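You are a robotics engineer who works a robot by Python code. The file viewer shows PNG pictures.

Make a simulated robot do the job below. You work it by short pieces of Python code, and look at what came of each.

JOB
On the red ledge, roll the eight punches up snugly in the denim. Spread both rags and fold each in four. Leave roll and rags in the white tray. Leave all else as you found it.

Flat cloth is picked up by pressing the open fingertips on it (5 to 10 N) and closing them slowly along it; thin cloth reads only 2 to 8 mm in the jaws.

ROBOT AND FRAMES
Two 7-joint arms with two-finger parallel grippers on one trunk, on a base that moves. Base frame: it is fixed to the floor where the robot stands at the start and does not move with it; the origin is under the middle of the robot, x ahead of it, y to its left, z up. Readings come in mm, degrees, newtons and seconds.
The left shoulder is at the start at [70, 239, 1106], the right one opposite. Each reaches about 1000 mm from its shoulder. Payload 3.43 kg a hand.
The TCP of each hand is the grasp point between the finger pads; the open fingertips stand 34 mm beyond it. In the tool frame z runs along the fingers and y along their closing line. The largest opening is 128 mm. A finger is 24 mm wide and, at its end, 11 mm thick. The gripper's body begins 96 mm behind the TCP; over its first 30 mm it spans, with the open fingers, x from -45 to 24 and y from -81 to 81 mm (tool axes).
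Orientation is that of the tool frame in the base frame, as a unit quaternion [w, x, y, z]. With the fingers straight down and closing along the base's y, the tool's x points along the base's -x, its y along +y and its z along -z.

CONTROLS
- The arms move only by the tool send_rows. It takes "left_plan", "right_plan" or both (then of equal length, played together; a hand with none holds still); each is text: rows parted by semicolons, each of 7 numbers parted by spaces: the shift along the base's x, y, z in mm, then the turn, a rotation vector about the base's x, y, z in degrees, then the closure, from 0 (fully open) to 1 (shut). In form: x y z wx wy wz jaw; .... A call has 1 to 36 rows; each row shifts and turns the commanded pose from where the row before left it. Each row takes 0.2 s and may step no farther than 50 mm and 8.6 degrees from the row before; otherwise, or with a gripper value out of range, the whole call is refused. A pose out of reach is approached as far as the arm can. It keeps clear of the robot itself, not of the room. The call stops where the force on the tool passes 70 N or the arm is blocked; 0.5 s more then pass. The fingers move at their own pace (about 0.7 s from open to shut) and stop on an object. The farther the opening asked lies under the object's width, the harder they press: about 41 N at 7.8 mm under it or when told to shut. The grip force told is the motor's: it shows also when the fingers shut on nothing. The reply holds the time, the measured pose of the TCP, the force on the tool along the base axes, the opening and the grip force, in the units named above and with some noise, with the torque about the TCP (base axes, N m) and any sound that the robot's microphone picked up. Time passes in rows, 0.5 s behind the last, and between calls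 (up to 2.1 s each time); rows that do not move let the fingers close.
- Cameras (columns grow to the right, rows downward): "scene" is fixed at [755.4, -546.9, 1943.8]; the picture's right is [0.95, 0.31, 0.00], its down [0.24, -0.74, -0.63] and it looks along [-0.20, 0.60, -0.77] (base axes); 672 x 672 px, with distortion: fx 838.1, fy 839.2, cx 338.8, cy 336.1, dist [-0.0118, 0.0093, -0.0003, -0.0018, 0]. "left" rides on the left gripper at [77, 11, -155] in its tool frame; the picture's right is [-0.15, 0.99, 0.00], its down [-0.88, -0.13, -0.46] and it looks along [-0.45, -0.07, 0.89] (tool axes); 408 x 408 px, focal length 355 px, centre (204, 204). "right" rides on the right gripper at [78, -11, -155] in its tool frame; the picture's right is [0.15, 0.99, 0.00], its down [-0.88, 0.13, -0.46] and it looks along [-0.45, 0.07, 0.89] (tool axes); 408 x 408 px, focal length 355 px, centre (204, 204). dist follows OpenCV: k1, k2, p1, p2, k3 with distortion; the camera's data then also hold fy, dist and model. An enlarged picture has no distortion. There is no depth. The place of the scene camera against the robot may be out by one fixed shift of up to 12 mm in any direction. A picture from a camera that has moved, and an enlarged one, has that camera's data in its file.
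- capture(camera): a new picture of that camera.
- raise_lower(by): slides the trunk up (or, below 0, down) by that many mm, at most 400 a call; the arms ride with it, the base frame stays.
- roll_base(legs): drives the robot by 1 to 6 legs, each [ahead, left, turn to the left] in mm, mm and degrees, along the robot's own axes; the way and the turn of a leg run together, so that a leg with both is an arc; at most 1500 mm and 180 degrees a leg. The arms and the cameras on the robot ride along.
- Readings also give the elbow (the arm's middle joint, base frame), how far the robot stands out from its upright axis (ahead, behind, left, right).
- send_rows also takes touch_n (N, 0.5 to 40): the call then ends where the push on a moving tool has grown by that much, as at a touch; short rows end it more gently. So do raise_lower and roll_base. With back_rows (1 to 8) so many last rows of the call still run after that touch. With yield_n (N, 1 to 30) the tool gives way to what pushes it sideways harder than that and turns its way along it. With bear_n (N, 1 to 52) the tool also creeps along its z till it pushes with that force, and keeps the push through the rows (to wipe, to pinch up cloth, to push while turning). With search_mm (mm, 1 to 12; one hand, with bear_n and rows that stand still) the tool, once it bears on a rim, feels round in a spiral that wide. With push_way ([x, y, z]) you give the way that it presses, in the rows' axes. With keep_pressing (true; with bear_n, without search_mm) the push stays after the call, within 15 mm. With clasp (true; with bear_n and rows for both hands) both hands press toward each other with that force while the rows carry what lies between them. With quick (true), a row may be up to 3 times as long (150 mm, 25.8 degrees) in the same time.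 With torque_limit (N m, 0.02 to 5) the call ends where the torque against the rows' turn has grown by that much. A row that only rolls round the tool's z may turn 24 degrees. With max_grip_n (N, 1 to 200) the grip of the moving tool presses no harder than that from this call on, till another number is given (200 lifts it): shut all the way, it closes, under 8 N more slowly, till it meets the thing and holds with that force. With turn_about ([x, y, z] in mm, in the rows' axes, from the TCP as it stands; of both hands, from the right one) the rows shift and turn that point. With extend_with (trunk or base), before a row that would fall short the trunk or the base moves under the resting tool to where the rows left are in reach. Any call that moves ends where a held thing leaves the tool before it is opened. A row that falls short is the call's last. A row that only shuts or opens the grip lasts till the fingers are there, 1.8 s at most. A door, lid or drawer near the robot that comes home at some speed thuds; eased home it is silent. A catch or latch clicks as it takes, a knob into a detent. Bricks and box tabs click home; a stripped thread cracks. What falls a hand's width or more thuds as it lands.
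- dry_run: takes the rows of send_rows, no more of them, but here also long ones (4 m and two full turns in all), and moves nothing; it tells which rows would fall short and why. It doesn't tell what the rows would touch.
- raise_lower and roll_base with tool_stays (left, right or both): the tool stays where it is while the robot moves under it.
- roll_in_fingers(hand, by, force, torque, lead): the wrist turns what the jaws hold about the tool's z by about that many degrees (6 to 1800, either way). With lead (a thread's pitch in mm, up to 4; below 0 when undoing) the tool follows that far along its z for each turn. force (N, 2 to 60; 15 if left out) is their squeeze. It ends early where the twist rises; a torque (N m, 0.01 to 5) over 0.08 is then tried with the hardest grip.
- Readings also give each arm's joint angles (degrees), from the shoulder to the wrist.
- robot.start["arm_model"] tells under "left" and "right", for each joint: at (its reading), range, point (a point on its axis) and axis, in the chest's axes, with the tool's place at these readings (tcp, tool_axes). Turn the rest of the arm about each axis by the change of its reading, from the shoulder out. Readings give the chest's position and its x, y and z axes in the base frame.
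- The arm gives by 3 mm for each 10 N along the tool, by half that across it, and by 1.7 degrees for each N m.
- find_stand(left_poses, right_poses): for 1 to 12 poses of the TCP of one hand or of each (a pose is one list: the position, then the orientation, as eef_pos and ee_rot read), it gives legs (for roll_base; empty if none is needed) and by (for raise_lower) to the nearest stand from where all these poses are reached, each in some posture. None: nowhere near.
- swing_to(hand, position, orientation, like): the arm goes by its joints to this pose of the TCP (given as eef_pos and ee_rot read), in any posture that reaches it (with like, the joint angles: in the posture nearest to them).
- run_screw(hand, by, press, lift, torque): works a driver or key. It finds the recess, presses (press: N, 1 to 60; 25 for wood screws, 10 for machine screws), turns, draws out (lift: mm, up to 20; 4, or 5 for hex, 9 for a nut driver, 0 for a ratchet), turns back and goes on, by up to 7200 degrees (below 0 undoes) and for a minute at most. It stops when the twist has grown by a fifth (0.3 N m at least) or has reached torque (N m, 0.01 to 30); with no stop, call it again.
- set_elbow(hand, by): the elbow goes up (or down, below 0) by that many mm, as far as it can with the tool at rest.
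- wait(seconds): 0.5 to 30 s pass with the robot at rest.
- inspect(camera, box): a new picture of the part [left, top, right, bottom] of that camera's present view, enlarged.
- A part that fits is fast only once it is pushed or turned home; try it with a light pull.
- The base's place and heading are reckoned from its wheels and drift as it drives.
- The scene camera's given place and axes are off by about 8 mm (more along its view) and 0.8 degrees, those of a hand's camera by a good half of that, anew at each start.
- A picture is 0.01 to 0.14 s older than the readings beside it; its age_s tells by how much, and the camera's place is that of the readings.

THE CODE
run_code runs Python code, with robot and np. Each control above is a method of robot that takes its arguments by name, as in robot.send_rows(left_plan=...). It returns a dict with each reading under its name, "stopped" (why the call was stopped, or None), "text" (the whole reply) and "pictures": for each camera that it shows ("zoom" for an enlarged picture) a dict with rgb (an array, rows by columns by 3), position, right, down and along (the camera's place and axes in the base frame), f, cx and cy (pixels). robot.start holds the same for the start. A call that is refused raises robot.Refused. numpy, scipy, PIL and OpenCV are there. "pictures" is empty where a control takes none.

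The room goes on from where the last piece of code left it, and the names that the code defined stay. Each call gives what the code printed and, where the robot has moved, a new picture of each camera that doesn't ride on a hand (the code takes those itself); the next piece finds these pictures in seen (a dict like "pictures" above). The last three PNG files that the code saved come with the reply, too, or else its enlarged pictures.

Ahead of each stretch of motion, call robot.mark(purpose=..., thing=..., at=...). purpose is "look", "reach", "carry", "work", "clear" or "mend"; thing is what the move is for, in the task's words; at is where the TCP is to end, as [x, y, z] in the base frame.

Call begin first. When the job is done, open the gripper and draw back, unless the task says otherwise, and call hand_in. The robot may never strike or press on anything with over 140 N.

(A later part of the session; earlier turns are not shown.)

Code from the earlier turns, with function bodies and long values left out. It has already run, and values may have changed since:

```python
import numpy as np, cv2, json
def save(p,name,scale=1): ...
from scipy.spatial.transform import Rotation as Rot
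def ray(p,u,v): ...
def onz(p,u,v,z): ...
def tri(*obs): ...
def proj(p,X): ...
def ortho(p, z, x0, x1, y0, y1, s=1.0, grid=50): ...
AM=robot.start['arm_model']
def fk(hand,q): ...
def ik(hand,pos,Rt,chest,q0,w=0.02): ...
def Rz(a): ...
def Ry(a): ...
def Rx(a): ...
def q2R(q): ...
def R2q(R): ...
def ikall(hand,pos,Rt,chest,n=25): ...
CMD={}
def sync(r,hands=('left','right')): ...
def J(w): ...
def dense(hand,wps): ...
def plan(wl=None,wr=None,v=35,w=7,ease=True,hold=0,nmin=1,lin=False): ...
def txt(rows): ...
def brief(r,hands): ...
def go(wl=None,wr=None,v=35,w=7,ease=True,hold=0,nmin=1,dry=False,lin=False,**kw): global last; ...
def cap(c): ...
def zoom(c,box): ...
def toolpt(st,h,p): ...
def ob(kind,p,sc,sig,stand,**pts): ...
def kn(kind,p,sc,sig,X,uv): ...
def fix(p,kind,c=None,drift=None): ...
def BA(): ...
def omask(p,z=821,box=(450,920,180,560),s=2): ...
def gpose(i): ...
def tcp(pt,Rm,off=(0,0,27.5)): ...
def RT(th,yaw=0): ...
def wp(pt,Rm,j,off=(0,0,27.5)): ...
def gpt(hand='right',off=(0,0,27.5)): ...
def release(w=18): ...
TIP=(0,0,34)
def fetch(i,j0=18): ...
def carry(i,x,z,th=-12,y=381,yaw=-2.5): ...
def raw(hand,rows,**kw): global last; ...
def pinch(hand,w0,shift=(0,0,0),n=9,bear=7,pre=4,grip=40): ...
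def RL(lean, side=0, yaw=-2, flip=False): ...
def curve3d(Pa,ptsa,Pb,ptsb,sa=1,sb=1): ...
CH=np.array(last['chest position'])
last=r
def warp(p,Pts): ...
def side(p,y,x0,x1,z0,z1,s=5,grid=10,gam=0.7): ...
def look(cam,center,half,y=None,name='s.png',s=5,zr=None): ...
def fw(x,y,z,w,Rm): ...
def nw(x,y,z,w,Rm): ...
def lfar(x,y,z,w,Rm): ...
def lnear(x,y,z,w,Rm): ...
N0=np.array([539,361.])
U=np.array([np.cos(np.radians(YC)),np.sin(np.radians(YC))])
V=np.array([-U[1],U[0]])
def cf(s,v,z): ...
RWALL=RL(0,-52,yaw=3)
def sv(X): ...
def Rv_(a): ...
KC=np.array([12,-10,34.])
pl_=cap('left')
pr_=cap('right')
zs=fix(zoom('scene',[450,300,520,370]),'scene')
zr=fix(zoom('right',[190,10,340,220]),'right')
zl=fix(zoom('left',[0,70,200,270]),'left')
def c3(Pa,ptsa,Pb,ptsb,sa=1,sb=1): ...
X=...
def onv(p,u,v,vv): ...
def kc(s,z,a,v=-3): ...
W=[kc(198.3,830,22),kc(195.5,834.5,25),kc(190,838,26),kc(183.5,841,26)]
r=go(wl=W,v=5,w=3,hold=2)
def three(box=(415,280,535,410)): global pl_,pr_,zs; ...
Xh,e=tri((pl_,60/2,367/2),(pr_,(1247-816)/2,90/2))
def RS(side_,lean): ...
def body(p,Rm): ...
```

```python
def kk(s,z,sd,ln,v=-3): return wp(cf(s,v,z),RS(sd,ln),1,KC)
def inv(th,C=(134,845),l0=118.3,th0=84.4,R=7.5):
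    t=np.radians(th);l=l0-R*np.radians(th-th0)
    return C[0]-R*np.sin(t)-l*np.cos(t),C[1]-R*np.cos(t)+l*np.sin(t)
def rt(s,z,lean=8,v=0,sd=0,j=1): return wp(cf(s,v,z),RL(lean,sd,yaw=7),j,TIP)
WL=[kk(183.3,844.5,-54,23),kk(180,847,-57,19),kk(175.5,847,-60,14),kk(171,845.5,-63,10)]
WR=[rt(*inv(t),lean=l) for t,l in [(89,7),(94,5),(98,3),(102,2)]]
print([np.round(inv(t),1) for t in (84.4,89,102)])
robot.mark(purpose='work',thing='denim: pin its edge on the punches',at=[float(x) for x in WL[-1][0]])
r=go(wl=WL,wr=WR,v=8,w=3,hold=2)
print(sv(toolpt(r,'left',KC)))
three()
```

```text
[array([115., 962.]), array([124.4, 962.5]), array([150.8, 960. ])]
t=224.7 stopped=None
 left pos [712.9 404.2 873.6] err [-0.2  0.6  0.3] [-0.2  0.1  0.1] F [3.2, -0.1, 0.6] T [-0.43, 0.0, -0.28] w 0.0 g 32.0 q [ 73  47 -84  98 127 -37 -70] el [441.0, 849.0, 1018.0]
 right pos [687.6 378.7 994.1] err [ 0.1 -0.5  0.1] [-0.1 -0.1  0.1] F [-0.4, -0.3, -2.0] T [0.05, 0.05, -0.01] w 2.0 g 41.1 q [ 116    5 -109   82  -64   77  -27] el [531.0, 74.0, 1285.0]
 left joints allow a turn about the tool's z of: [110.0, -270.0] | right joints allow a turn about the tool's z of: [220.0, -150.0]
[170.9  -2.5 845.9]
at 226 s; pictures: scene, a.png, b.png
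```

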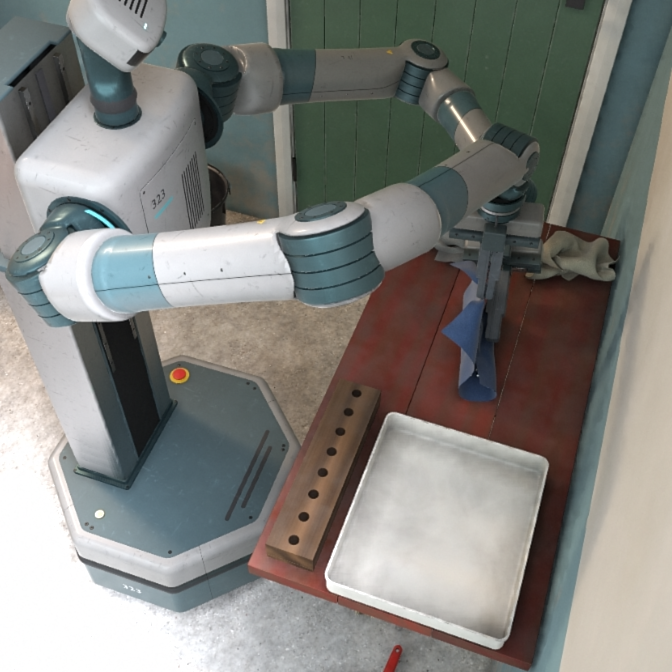

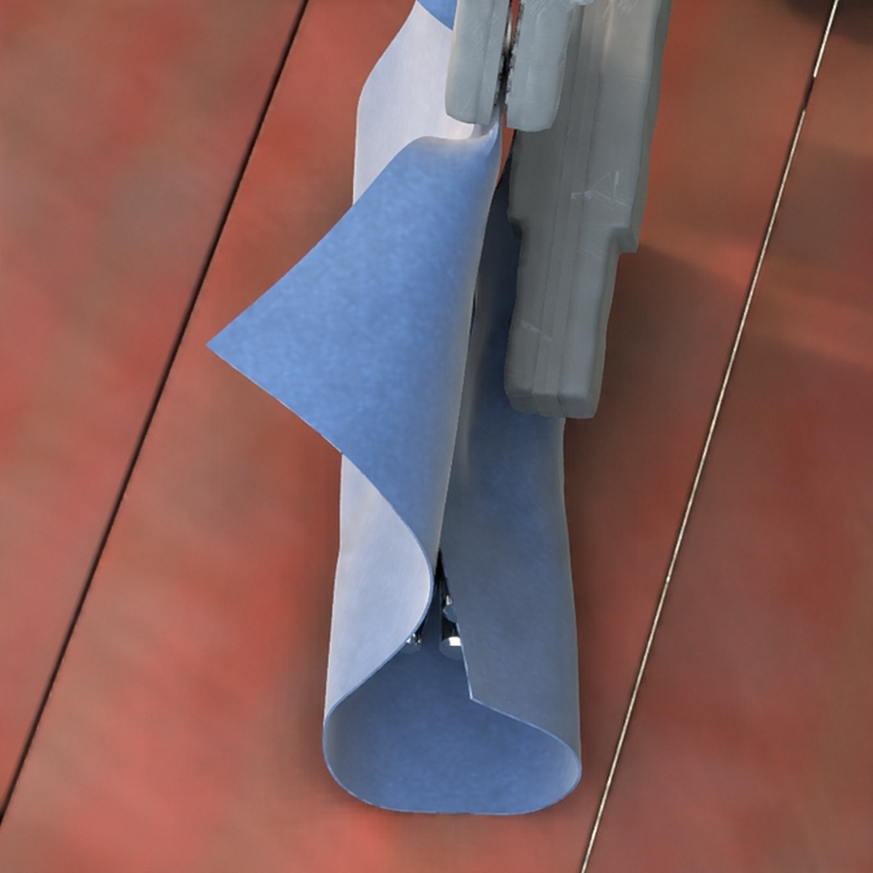

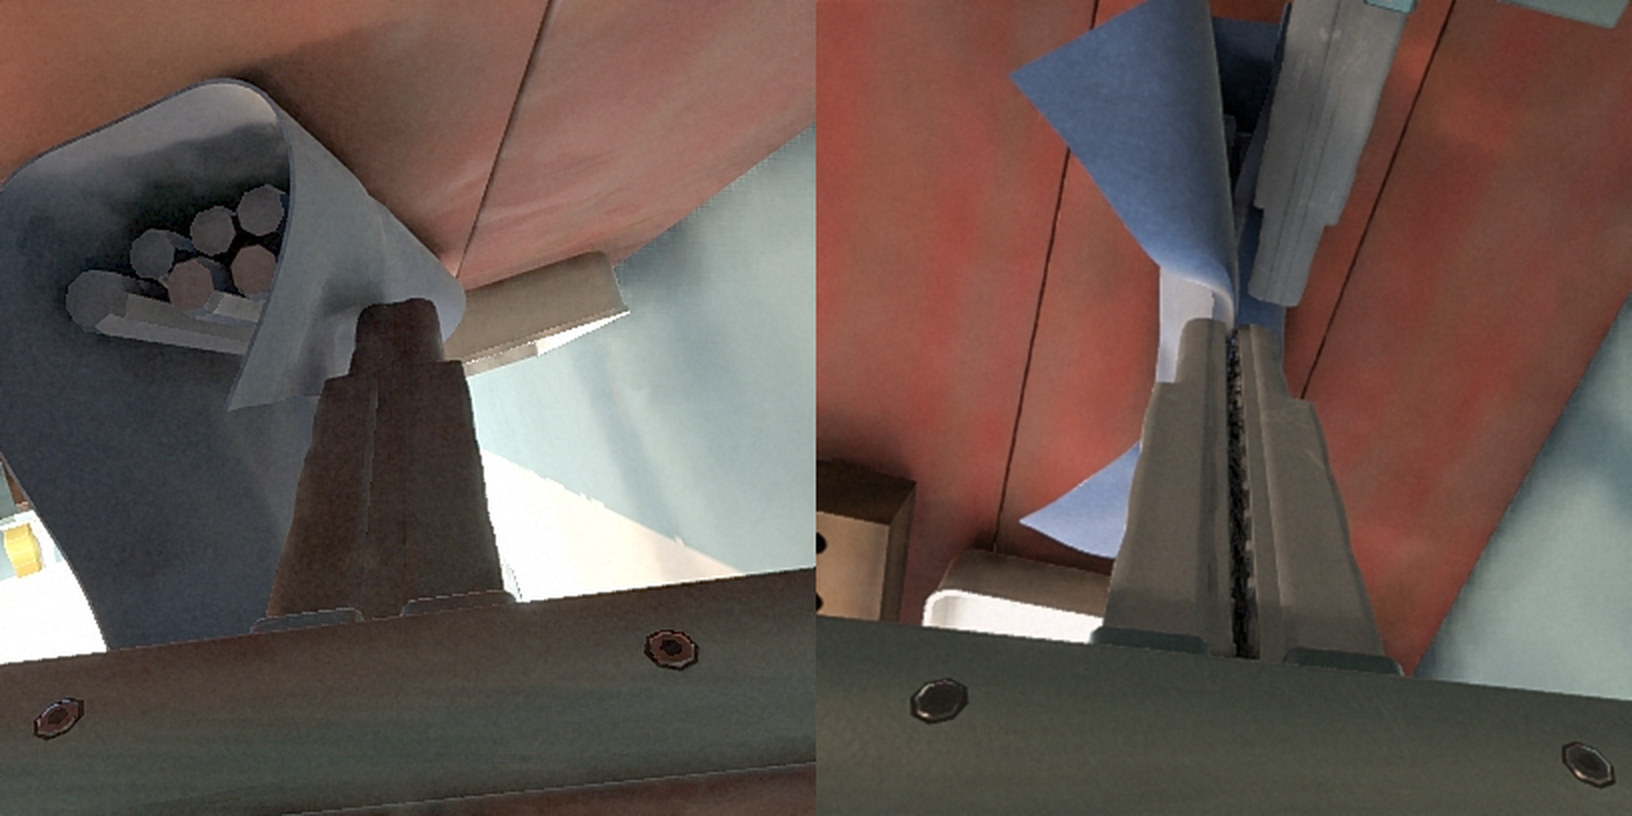

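```python
zl=fix(zoom('left',[0,30,240,270]),'left'); save((255*(zl['rgb']/255.)**0.6).astype(np.uint8),'c.png',2.2)
zs2=fix(zoom('scene',[450,330,520,400]),'scene'); save((255*(zs2['rgb']/255.)**0.7).astype(np.uint8),'a.png',1.3)
zr=fix(zoom('right',[150,0,310,200]),'right'); save((255*(zr['rgb']/255.)**0.6).astype(np.uint8),'b.png',2)
for nm,px,vv in [('b1',(153,253),50),('b2',(213,230),50),('b3',(262,208),50),('t1',(97,300),64.5),('t2',(192,285),52),('t3',(255,270),47),('flap corner',(228,408),84),('flap side',(293,190),90),('loop',(240,85),95)]:
    print(nm,onv(pl_,px[0]/2,px[1]/2,vv))
for nm,px,vv in [('bottom tip',(410,637),-55),('2nd top tip',(450,605),-56),('2nd bottom tip',(452,643),-56),('flap corner',(472,698),-100),('loop rear',(580,770),-100),('loop front',(324,735),-100)]:
    print(nm,onv(zs,px[0]/1.3,px[1]/1.3,vv))
```

```text
b1 [140.2  50.  829.7]
b2 [154.2  50.  829.5]
b3 [165.5  50.  828.7]
t1 [133.   64.5 839.5]
t2 [147.1  52.  839.4]
t3 [159.4  47.  839.5]
flap corner [159.1  84.  868.7]
flap side [180.9  90.  841.8]
loop [179.1  95.  827.2]
bottom tip [153.8 -55.  819.2]
2nd top tip [161.7 -56.  835.8]
2nd bottom tip [164.1 -56.  820.9]
flap corner [ 168.5 -100.   857.9]
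loop rear [ 197.4 -100.   836.7]
loop front [ 135.9 -100.   833.5]
at 226 s; pictures: c.png, a.png, b.png
```

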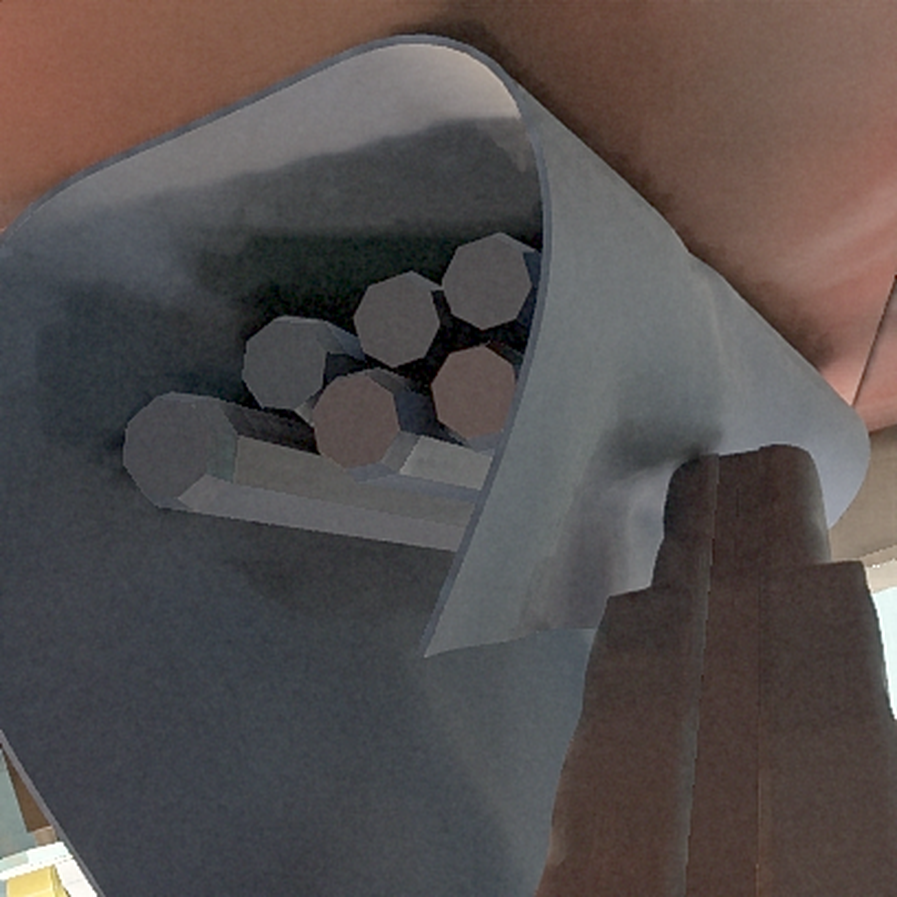

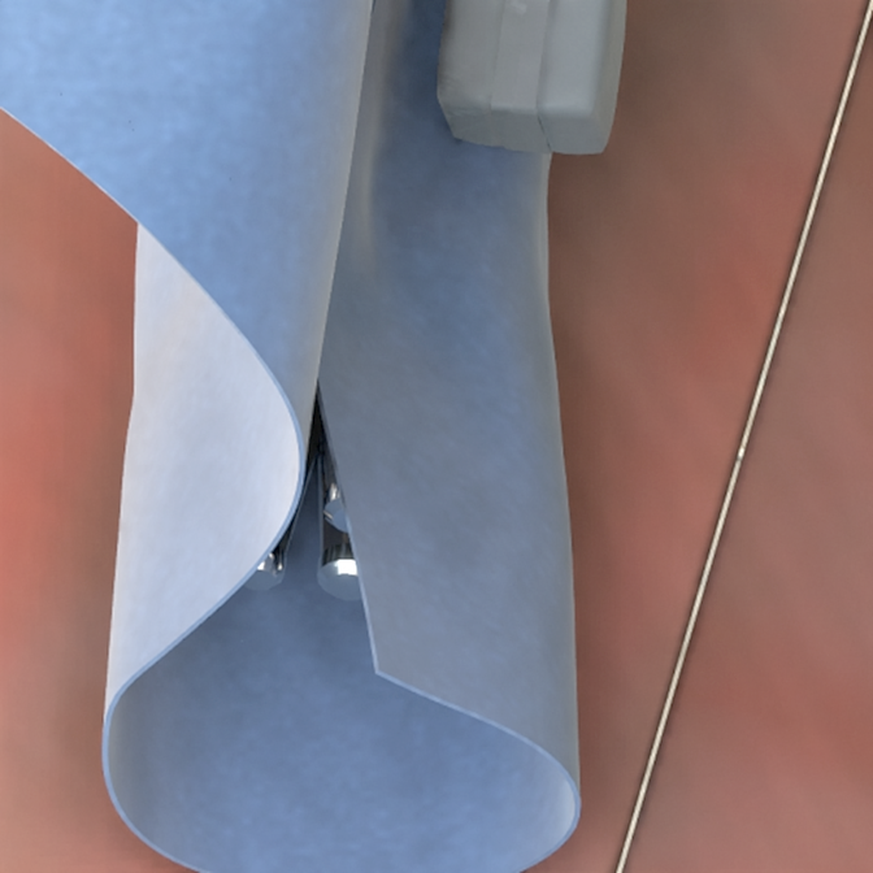

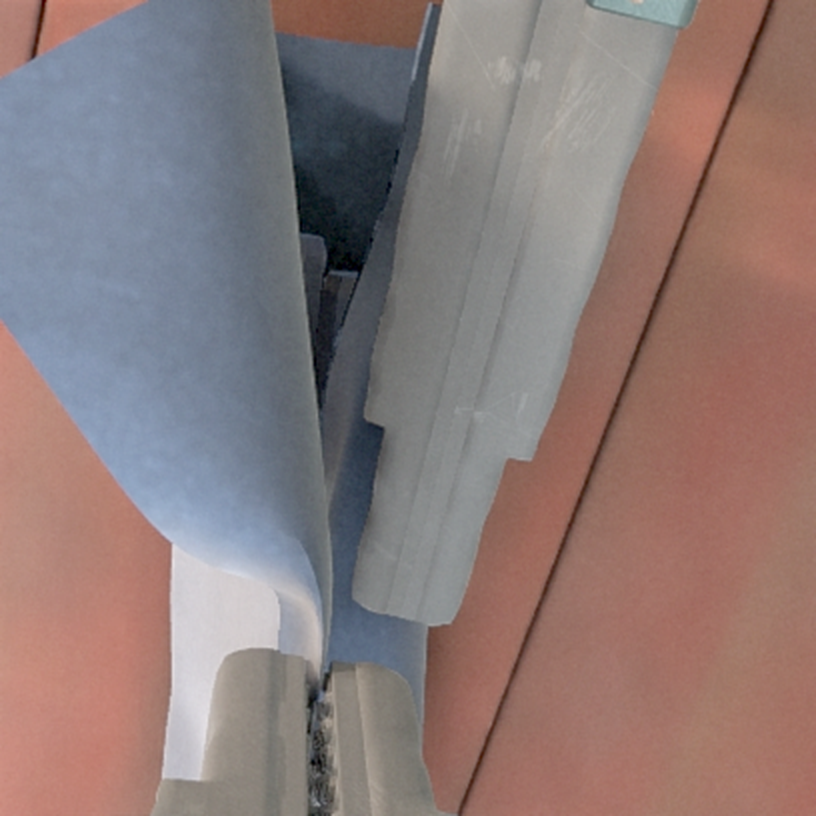

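```python
iv=lambda t,sl=0: inv(t,C=(139.5,841.5),l0=118.8-sl,th0=99.2,R=7.8)
print(np.round(iv(99.2),1),np.round(iv(135,1.5),1))
def rt(s,z,lean=8,v=0,sd=0,j=1,yaw=7): return wp(cf(s,v,z),RL(lean,sd,yaw=yaw),j,TIP)
WR=[rt(*iv(t,sl),lean=l,v=v_,yaw=y_) for t,sl,l,v_,y_ in [(108,0.4,1,1,8),(117,0.8,0,2,9),(126,1.2,0,3,10),(135,1.5,0,4,10)]]
robot.mark(purpose='work',thing='denim: wrap the tail over the punches',at=[float(x) for x in WR[-1][0]])
r=go(wr=WR,v=16,w=3,hold=2)
print('left F',r['left_force'])
def three(box=(435,300,555,420),lbox=(0,30,260,290)):
    global zs,zl,pr_
    zs=fix(zoom('scene',box),'scene'); save((255*(zs['rgb']/255.)**0.8).astype(np.uint8),'a.png',1.3)
    zl=fix(zoom('left',lbox),'left'); pr_=fix(cap('right'),'right')
    save(np.hstack([(255*(zl['rgb']/255.)**0.6).astype(np.uint8),(255*(pr_['rgb']/255.)**0.8).astype(np.uint8)]),'b.png',2)
three()
```

```text
[150.8 960. ] [213.5 926.5]
t=228.0 stopped=None
 right pos [750.1 391.5 960.5] err [-0.3  0.5 -0. ] [-0.1 -0.1  0.2] F [-1.7, -0.9, -0.7] T [0.12, 0.09, -0.01] w 2.0 g 41.4 q [ 109   -1 -110   64  -64   81  -41] el [549.0, 116.0, 1235.0]
 right joints allow a turn about the tool's z of: [230.0, -130.0]
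left F [3.6, 0.1, 0.2]
at 228 s; pictures: scene, a.png, b.png
```

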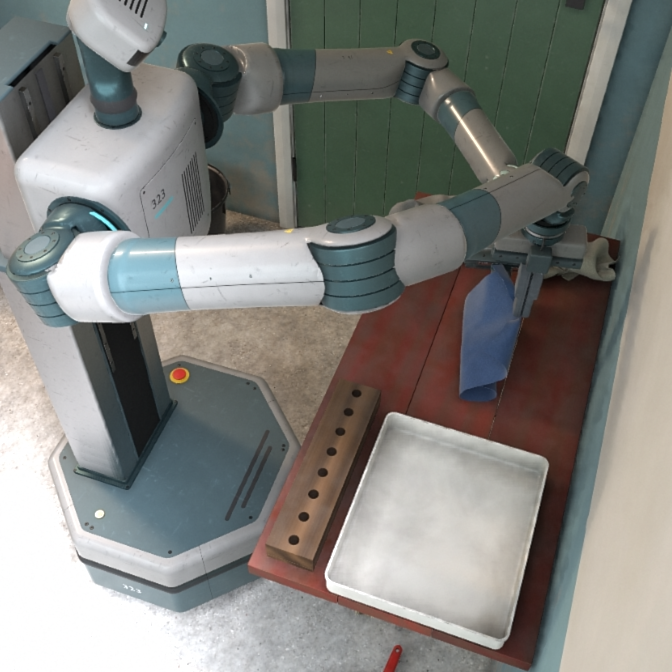

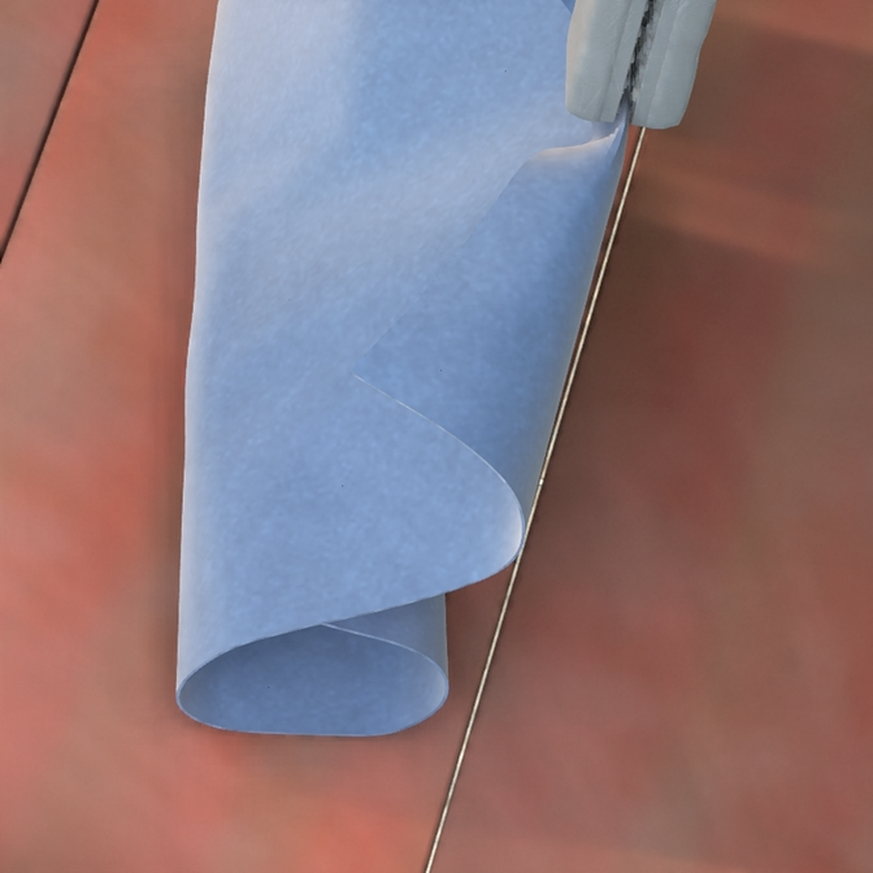

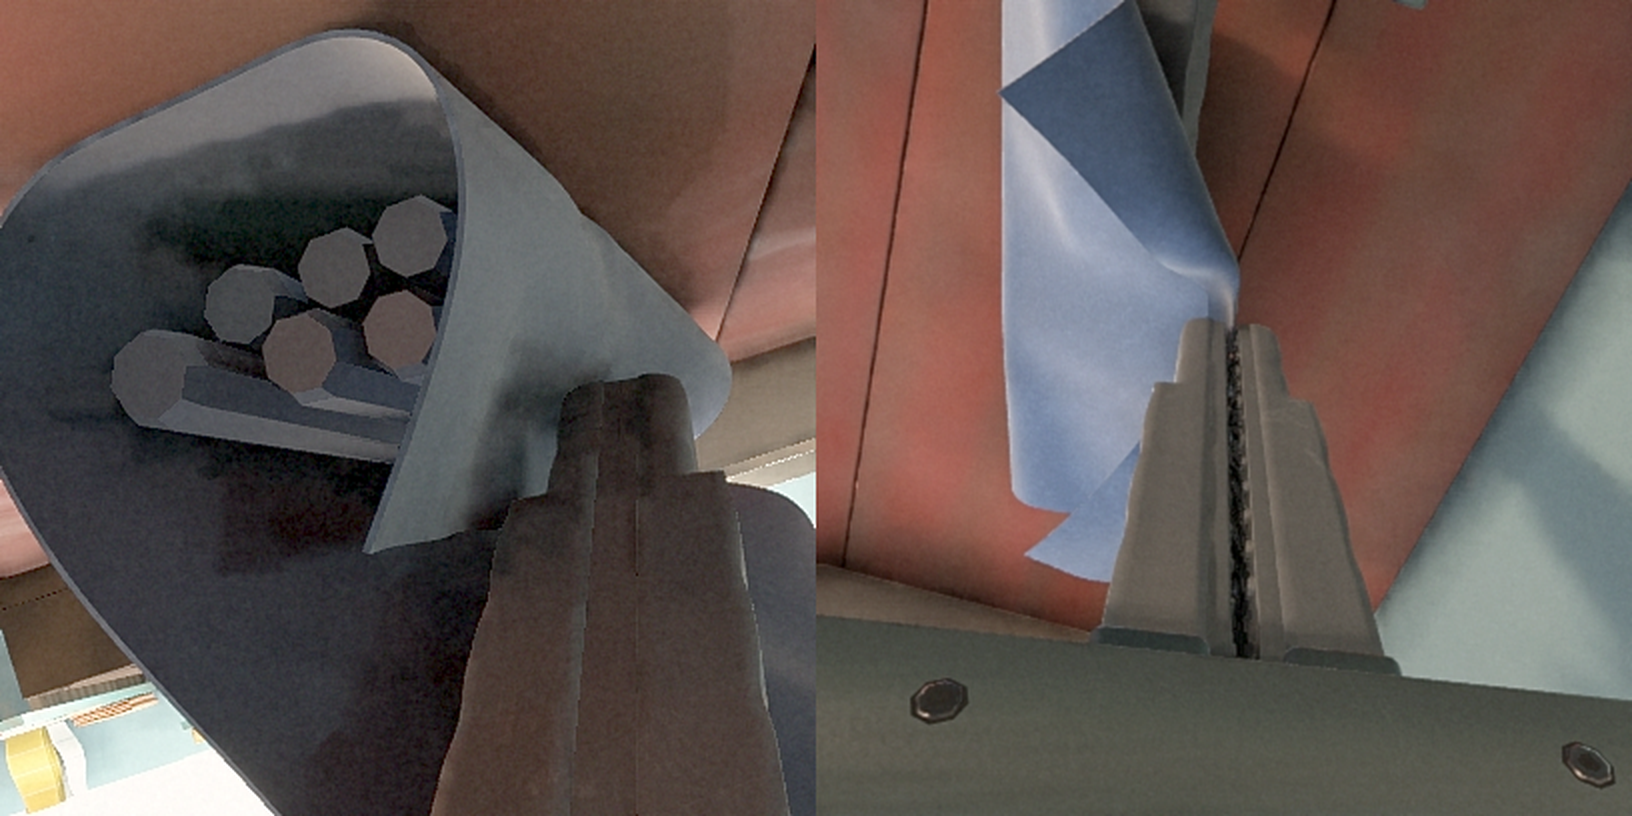

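```python
WL=[kk(171.5,849,-63,10,v=9),kk(172,853,-63,9,v=55),kk(173,858,-63,8,v=102),kk(174,868,-63,8,v=135)]
pts=[iv(141,1.5),iv(162,0.5),(252,846),(255,826.5)]
print(np.round(pts,1))
WR=[rt(s_,z_,lean=l,v=v_,yaw=11) for (s_,z_),l,v_ in zip(pts,(1,3,5,6),(5,6,7,8))]
def rows_of(hand,W):
    P=[CMD[hand]]+list(W);out=[]
    for a,b in zip(P[:-1],P[1:]):
        out.append(np.r_[b[0]-a[0],np.degrees(Rot.from_matrix(b[1]@a[1].T).as_rotvec()),b[2]])
    return out
def step(wl=None,wr=None,hold=2,dry=False,**kw):
    global last
    Ws={h:w for h,w in (('left',wl),('right',wr)) if w}
    pl={h+'_plan':txt(rows_of(h,w)+[np.r_[np.zeros(6),w[-1][2]]]*hold) for h,w in Ws.items()}
    if dry: print(pl);print(robot.dry_run(**pl)['text']);return
    r=robot.send_rows(**pl,**kw);last=r
    for h,w in Ws.items(): CMD[h]=list(w[-1])
    brief(r,Ws.keys())
    if r['stopped']: sync(r,Ws.keys())
    return r
step(WL,WR,dry=True)
robot.mark(purpose='work',thing='denim: wrap the tail over the punches',at=[float(x) for x in WR[-1][0]])
r=step(WL,WR)
three(lbox=(60,60,300,300))
```

```text
[[221.3 917.8]
 [241.5 882.8]
 [252.  846. ]
 [255.  826.5]]
{'left_plan': '-0.966 11.971 3.500 0.000 0.000 0.000 1.000; -4.630 45.777 3.874 -0.122 0.993 0.000 1.000; -4.258 46.830 4.865 -0.122 0.993 -0.000 1.000; -3.029 32.876 10.000 0.000 0.000 0.000 1.000; 0.000 0.000 0.000 0.000 0.000 0.000 1.000; 0.000 0.000 0.000 0.000 0.000 0.000 1.000', 'right_plan': '7.083 1.836 -8.718 0.182 -0.983 1.000 1.000; 18.704 3.221 -35.008 0.382 -1.963 -0.000 1.000; 9.169 2.050 -36.916 0.382 -1.963 0.000 1.000; 2.276 1.245 -19.557 0.191 -0.982 -0.000 1.000; 0.000 0.000 0.000 0.000 0.000 0.000 1.000; 0.000 0.000 0.000 0.000 0.000 0.000 1.000'}
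every row is in reach
t=230.1 stopped=None
 left pos [700.2 541.9 894.2] err [-0.   0.8 -1.3] [-0.  -0.1  0.2] F [1.7, 0.0, -2.6] T [-0.41, 0.02, -0.26] w 0.0 g 31.5 q [ 71  59 -77  94 138 -52 -81] el [373.0, 909.0, 1031.0]
 right pos [787.8 398.8 861.2] err [ 0.2 -0.5  0.9] [0.1 0.1 0.1] F [-0.2, -0.2, 3.7] T [0.07, -0.06, -0.01] w 2.0 g 41.3 q [ 101   -3 -114   61  -72   70  -41] el [561.0, 127.0, 1175.0]
 left joints allow a turn about the tool's z of: [100.0, -270.0] | right joints allow a turn about the tool's z of: [220.0, -130.0]
at 230 s; pictures: scene, a.png, b.png
```

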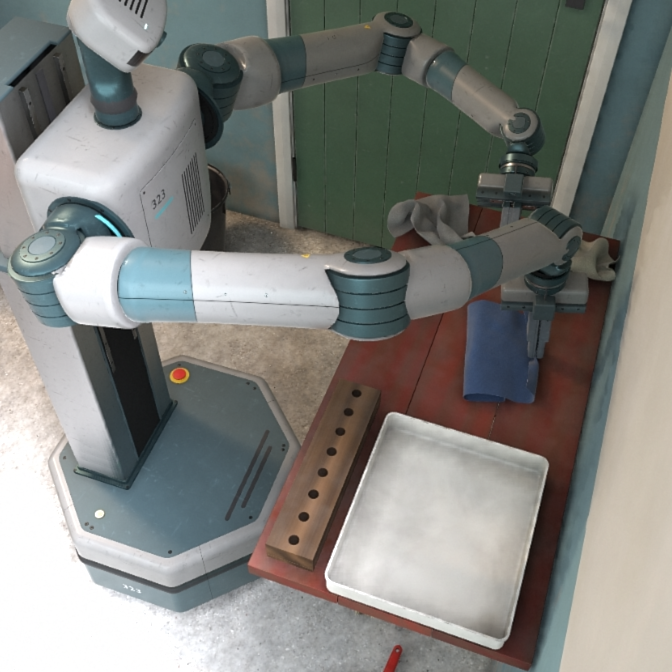

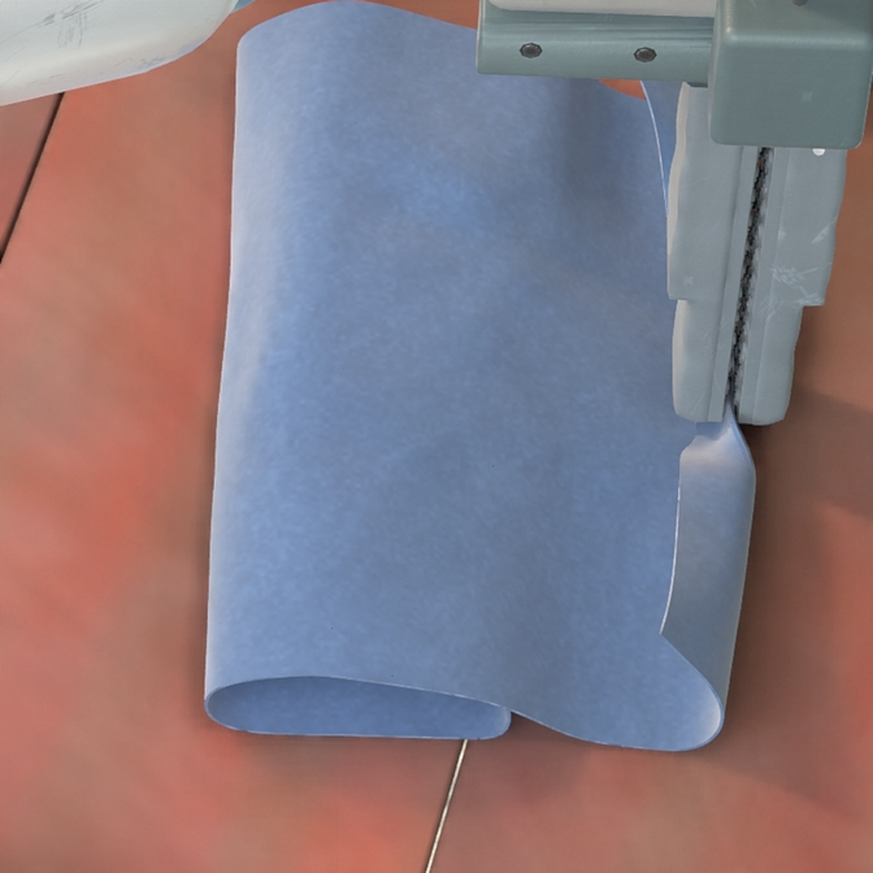

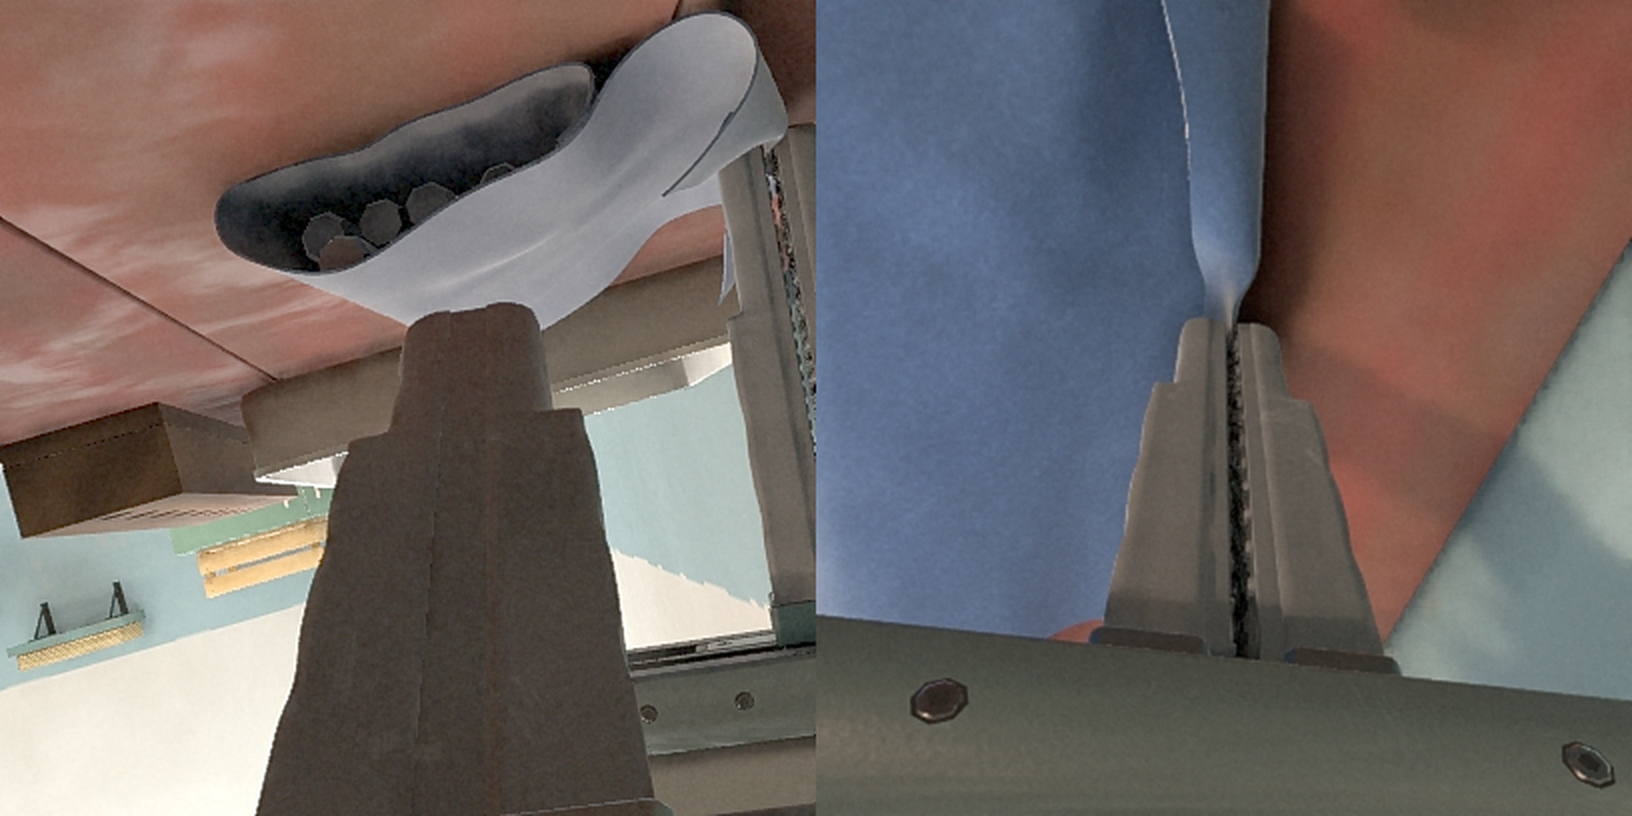

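```python
zl2=fix(zoom('left',[115,60,245,190]),'left'); save((255*(zl2['rgb']/255.)**0.45).astype(np.uint8),'c.png',2.2)
for nm,px,vv in [('b1',(325,237),50),('b2',(383,222),50),('b3',(430,205),52),('b4',(500,187),50),('t1',(345,255),64.5),('loop front',(217,215),100),('loop rear',(590,85),98),('tail',(690,15),100)]:
    print(nm,onv(zl,px[0]/2,px[1]/2,vv))
for nm,px,vv in [('loop front',(205,703),-100),('loop rear',(510,718),-100),('top',(320,677),-100),('tail bend',(722,715),-100),('corner',(661,632),-100)]:
    print(nm,onv(zs,px[0]/1.3,px[1]/1.3,vv))
save(ortho(zs,835,640,830,250,490,4,10),'a.png')
```

```text
b1 [146.2  50.  828.2]
b2 [160.5  50.  828.9]
b3 [172.6  52.  828.9]
b4 [189.2  50.  829.3]
t1 [152.5  64.5 837. ]
loop front [137.1 100.  830.3]
loop rear [213.7  98.  827.9]
tail [234.8 100.  821.8]
loop front [ 146.  -100.   815.8]
loop rear [ 212.7 -100.   829.5]
top [ 169.8 -100.   832.8]
tail bend [ 257.1 -100.   843.7]
corner [ 239.2 -100.   869.7]
at 230 s; pictures: c.png, a.png
```

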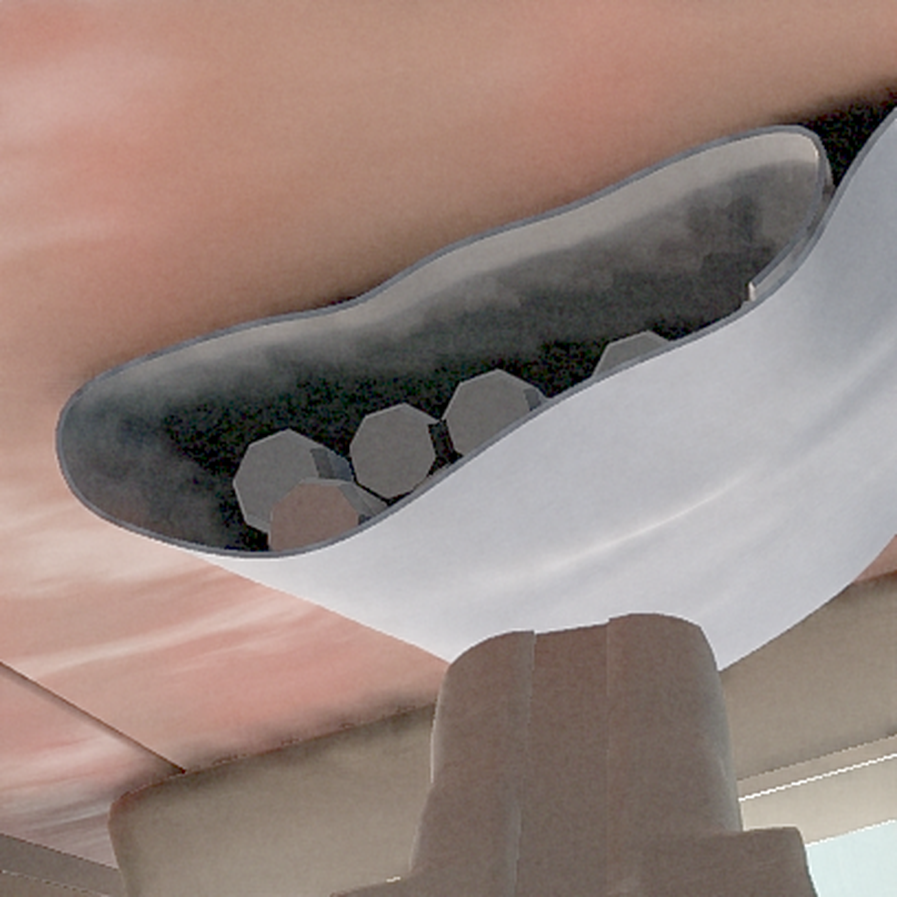

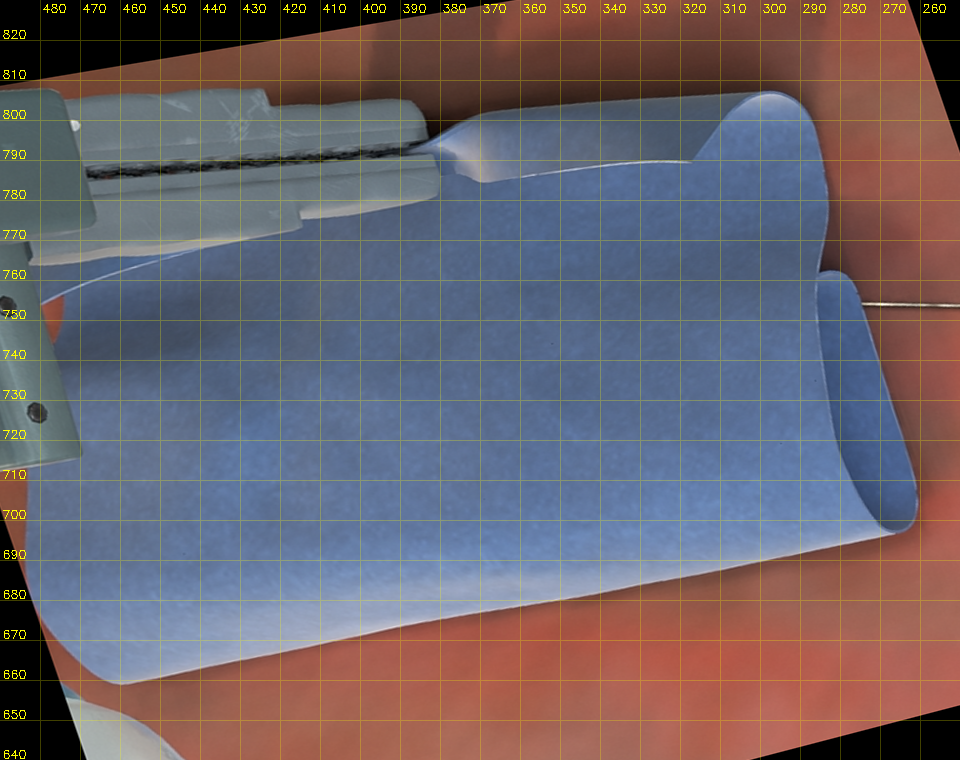

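```python
print(AM['left']['range'])
YG=9.5
def lg(s,z,w,v=5,sd=0,ln=0,yaw=YG): return wp(cf(s,v,z),RL(ln,sd,yaw=yaw),J(w),TIP)
WL=[wp(cf(175,110,885),RL(4,-48,yaw=5),J(25),TIP),lg(176,895,55,v=65,sd=-28,ln=2,yaw=7),lg(177,890,80,v=22,sd=-10,yaw=9),lg(177,872,85)]
WR=[rt(255,830,lean=4,v=7,sd=18,yaw=10),rt(255,833,lean=2,v=6,sd=34,yaw=10),rt(255,835,lean=0,v=5,sd=43,yaw=10),rt(255,836,lean=0,v=5,sd=45,yaw=10)]
go(wl=WL,wr=WR,dry=True)
for w in WL[1:]:
    print(ik('left',w[0],w[1],CH,np.array(last['left_joint angles']))[:2])
print(body(WL[-1][0],WL[-1][1]));print(body(WR[-1][0],WR[-1][1]))
print(body(WL[2][0],WL[2][1]));print(body(WR[2][0],WR[2][1]))
print(body(WL[1][0],WL[1][1]));print(body(WR[1][0],WR[1][1]))
```

```text
[[-66.0, 170.0], [-23.0, 147.0], [-147.0, 147.0], [2.0, 144.0], [-164.0, 164.0], [-115.0, 115.0], [-172.0, 172.0]]
11 rows: every row is in reach
(array([ 85.5,  44.1, -79.6, 101. ,  99.2, -71.9, -27. ]), np.float64(0.008360153413974114))
(array([ 97. ,  29.3, -93.4,  93.3,  99.3, -80.2, -17.5]), np.float64(0.013428118760349448))
(array([ 99.4,  21. , -99.6,  87.9,  99.3, -84.3, -14.8]), np.float64(0.01731368508089128))
{'cam': array([ 185.,   82., 1061.]), 'b1': array([  95.,   25., 1002.]), 'b2': array([ 257.,   33., 1002.]), 'b3': array([  98.,  -43., 1002.]), 'b4': array([ 260.,  -36., 1002.]), 'tipup': array([168.,  -7., 872.]), 'wrist': array([ 177.,    5., 1156.])}
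{'cam': array([ 270.,  -74., 1024.]), 'b1': array([178., -74., 945.]), 'b2': array([340., -66., 945.]), 'b3': array([ 181., -123.,  896.]), 'b4': array([ 342., -114.,  896.]), 'tipup': array([245.,  -4., 828.]), 'wrist': array([ 266., -196., 1037.])}
{'cam': array([ 184.,  131., 1063.]), 'b1': array([  94.,   65., 1014.]), 'b2': array([ 256.,   71., 1014.]), 'b3': array([  97.,   -3., 1026.]), 'b4': array([ 259.,    3., 1026.]), 'tipup': array([167.,  10., 892.]), 'wrist': array([ 175.,   71., 1170.])}
{'cam': array([ 270.,  -67., 1026.]), 'b1': array([178., -70., 946.]), 'b2': array([340., -62., 946.]), 'b3': array([ 180., -121.,  899.]), 'b4': array([ 342., -112.,  899.]), 'tipup': array([245.,  -4., 827.]), 'wrist': array([ 265., -188., 1043.])}
{'cam': array([ 180.,  222., 1026.]), 'b1': array([ 91., 146., 996.]), 'b2': array([ 252.,  149., 1001.]), 'b3': array([  91.,   85., 1028.]), 'b4': array([ 252.,   88., 1033.]), 'tipup': array([166.,  54., 900.]), 'wrist': array([ 166.,  198., 1146.])}
{'cam': array([ 262.,  -36., 1033.]), 'b1': array([172., -50., 952.]), 'b2': array([334., -44., 956.]), 'b3': array([ 175., -107.,  913.]), 'b4': array([ 337., -101.,  918.]), 'tipup': array([246.,  -4., 826.]), 'wrist': array([ 253., -153., 1068.])}
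at 230 s; pictures: scene
```

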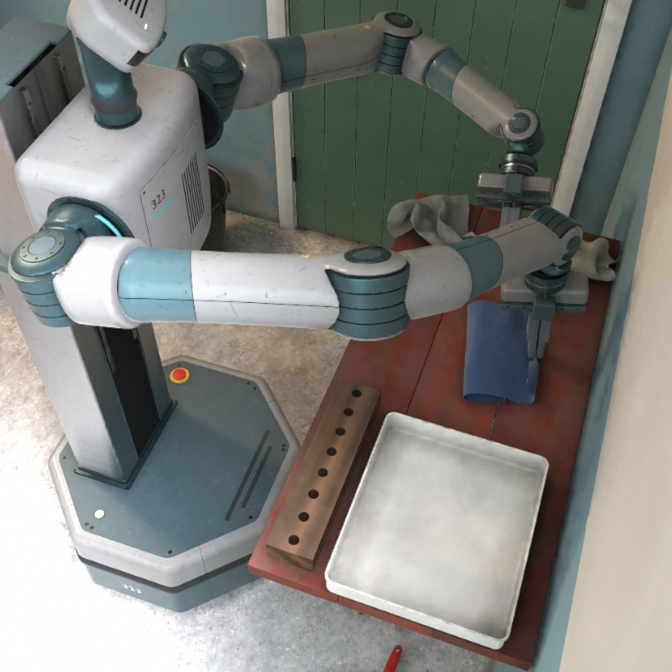

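```python
WR=[rt(255,831,lean=7,v=7,sd=20,yaw=10),rt(255,834,lean=8,v=6,sd=38,yaw=10),rt(255,836,lean=9,v=5,sd=48,yaw=10),rt(255,837,lean=9,v=5,sd=50,yaw=10)]
print(body(WR[-1][0],WR[-1][1]))
robot.mark(purpose='reach',thing='denim roll',at=[float(x) for x in WL[-1][0]])
r=go(wl=WL,wr=WR,v=30,w=6,hold=2)
zs=fix(zoom('scene',(435,290,565,420)),'scene'); save((255*(zs['rgb']/255.)**0.8).astype(np.uint8),'a.png',1.3)
pl_=fix(cap('left'),'left');pr_=fix(cap('right'),'right')
save(np.hstack([(255*(pl_['rgb']/255.)**0.7).astype(np.uint8),(255*(pr_['rgb']/255.)**0.8).astype(np.uint8)]),'b.png',2)
def cortho(p,z,s0,s1,v0,v1,sc=4,grid=10,gam=0.7):
    ss=s0+np.arange(int((s1-s0)*sc))/sc; vs=v1-np.arange(int((v1-v0)*sc))/sc
    Vv,S=np.meshgrid(vs,ss,indexing='ij')
    XY=N0+S[...,None]*U+Vv[...,None]*V
    im=warp(p,np.concatenate([XY,np.full(S.shape+(1,),z)],-1)); im=(255*(im/255.)**gam).astype(np.uint8)
    ov=im.copy()
    for g in range(int(np.ceil(s0/grid))*grid,int(s1),grid): c=int((g-s0)*sc);cv2.line(ov,(c,0),(c,im.shape[0]),(255,255,0),1)
    for g in range(int(np.ceil(v0/grid))*grid,int(v1),grid): c=int((v1-g)*sc);cv2.line(ov,(0,c),(im.shape[1],c),(255,255,0),1)
    im=cv2.addWeighted(im,0.85,ov,0.15,0)
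    for g in range(int(np.ceil(s0/grid))*grid,int(s1),grid): cv2.putText(im,str(g),(int((g-s0)*sc)+1,12),0,0.38,(255,255,0),1)
    for g in range(int(np.ceil(v0/grid))*grid,int(v1),grid): cv2.putText(im,str(g),(2,int((v1-g)*sc)-2),0,0.38,(255,255,0),1)
    return im
save(cortho(pl_,830,110,290,-120,120),'c.png')
```

```text
{'cam': array([ 241.,  -91., 1017.]), 'b1': array([159., -73., 930.]), 'b2': array([319., -84., 946.]), 'b3': array([ 161., -118.,  877.]), 'b4': array([ 322., -129.,  893.]), 'tipup': array([245.,  -2., 827.]), 'wrist': array([ 222., -212., 1017.])}
t=233.8 stopped=None
 left pos [714.  387.3 904.7] err [-0.1 -0.2 -1.3] [ 0.3 -0.1 -0.1] F [0.4, 1.0, -0.3] T [-0.19, 0.07, 0.01] w 84.0 g 0.0 q [ 104   20 -105   89  102  -80  -15] el [542.0, 677.0, 1194.0]
 right pos [790.8 369.6 858.7] err [ 0.1 -1.2  0.1] [-0.1 -0.1  0.1] F [1.2, -3.0, 1.1] T [0.25, 0.19, 0.25] w 2.0 g 40.8 q [ 82  22 -91  73 -57  47 -62] el [546.0, -53.0, 1050.0]
 left joints allow a turn about the tool's z of: [150.0, -200.0] | right joints allow a turn about the tool's z of: [280.0, -110.0]
at 234 s; pictures: scene, a.png, b.png, c.png
```

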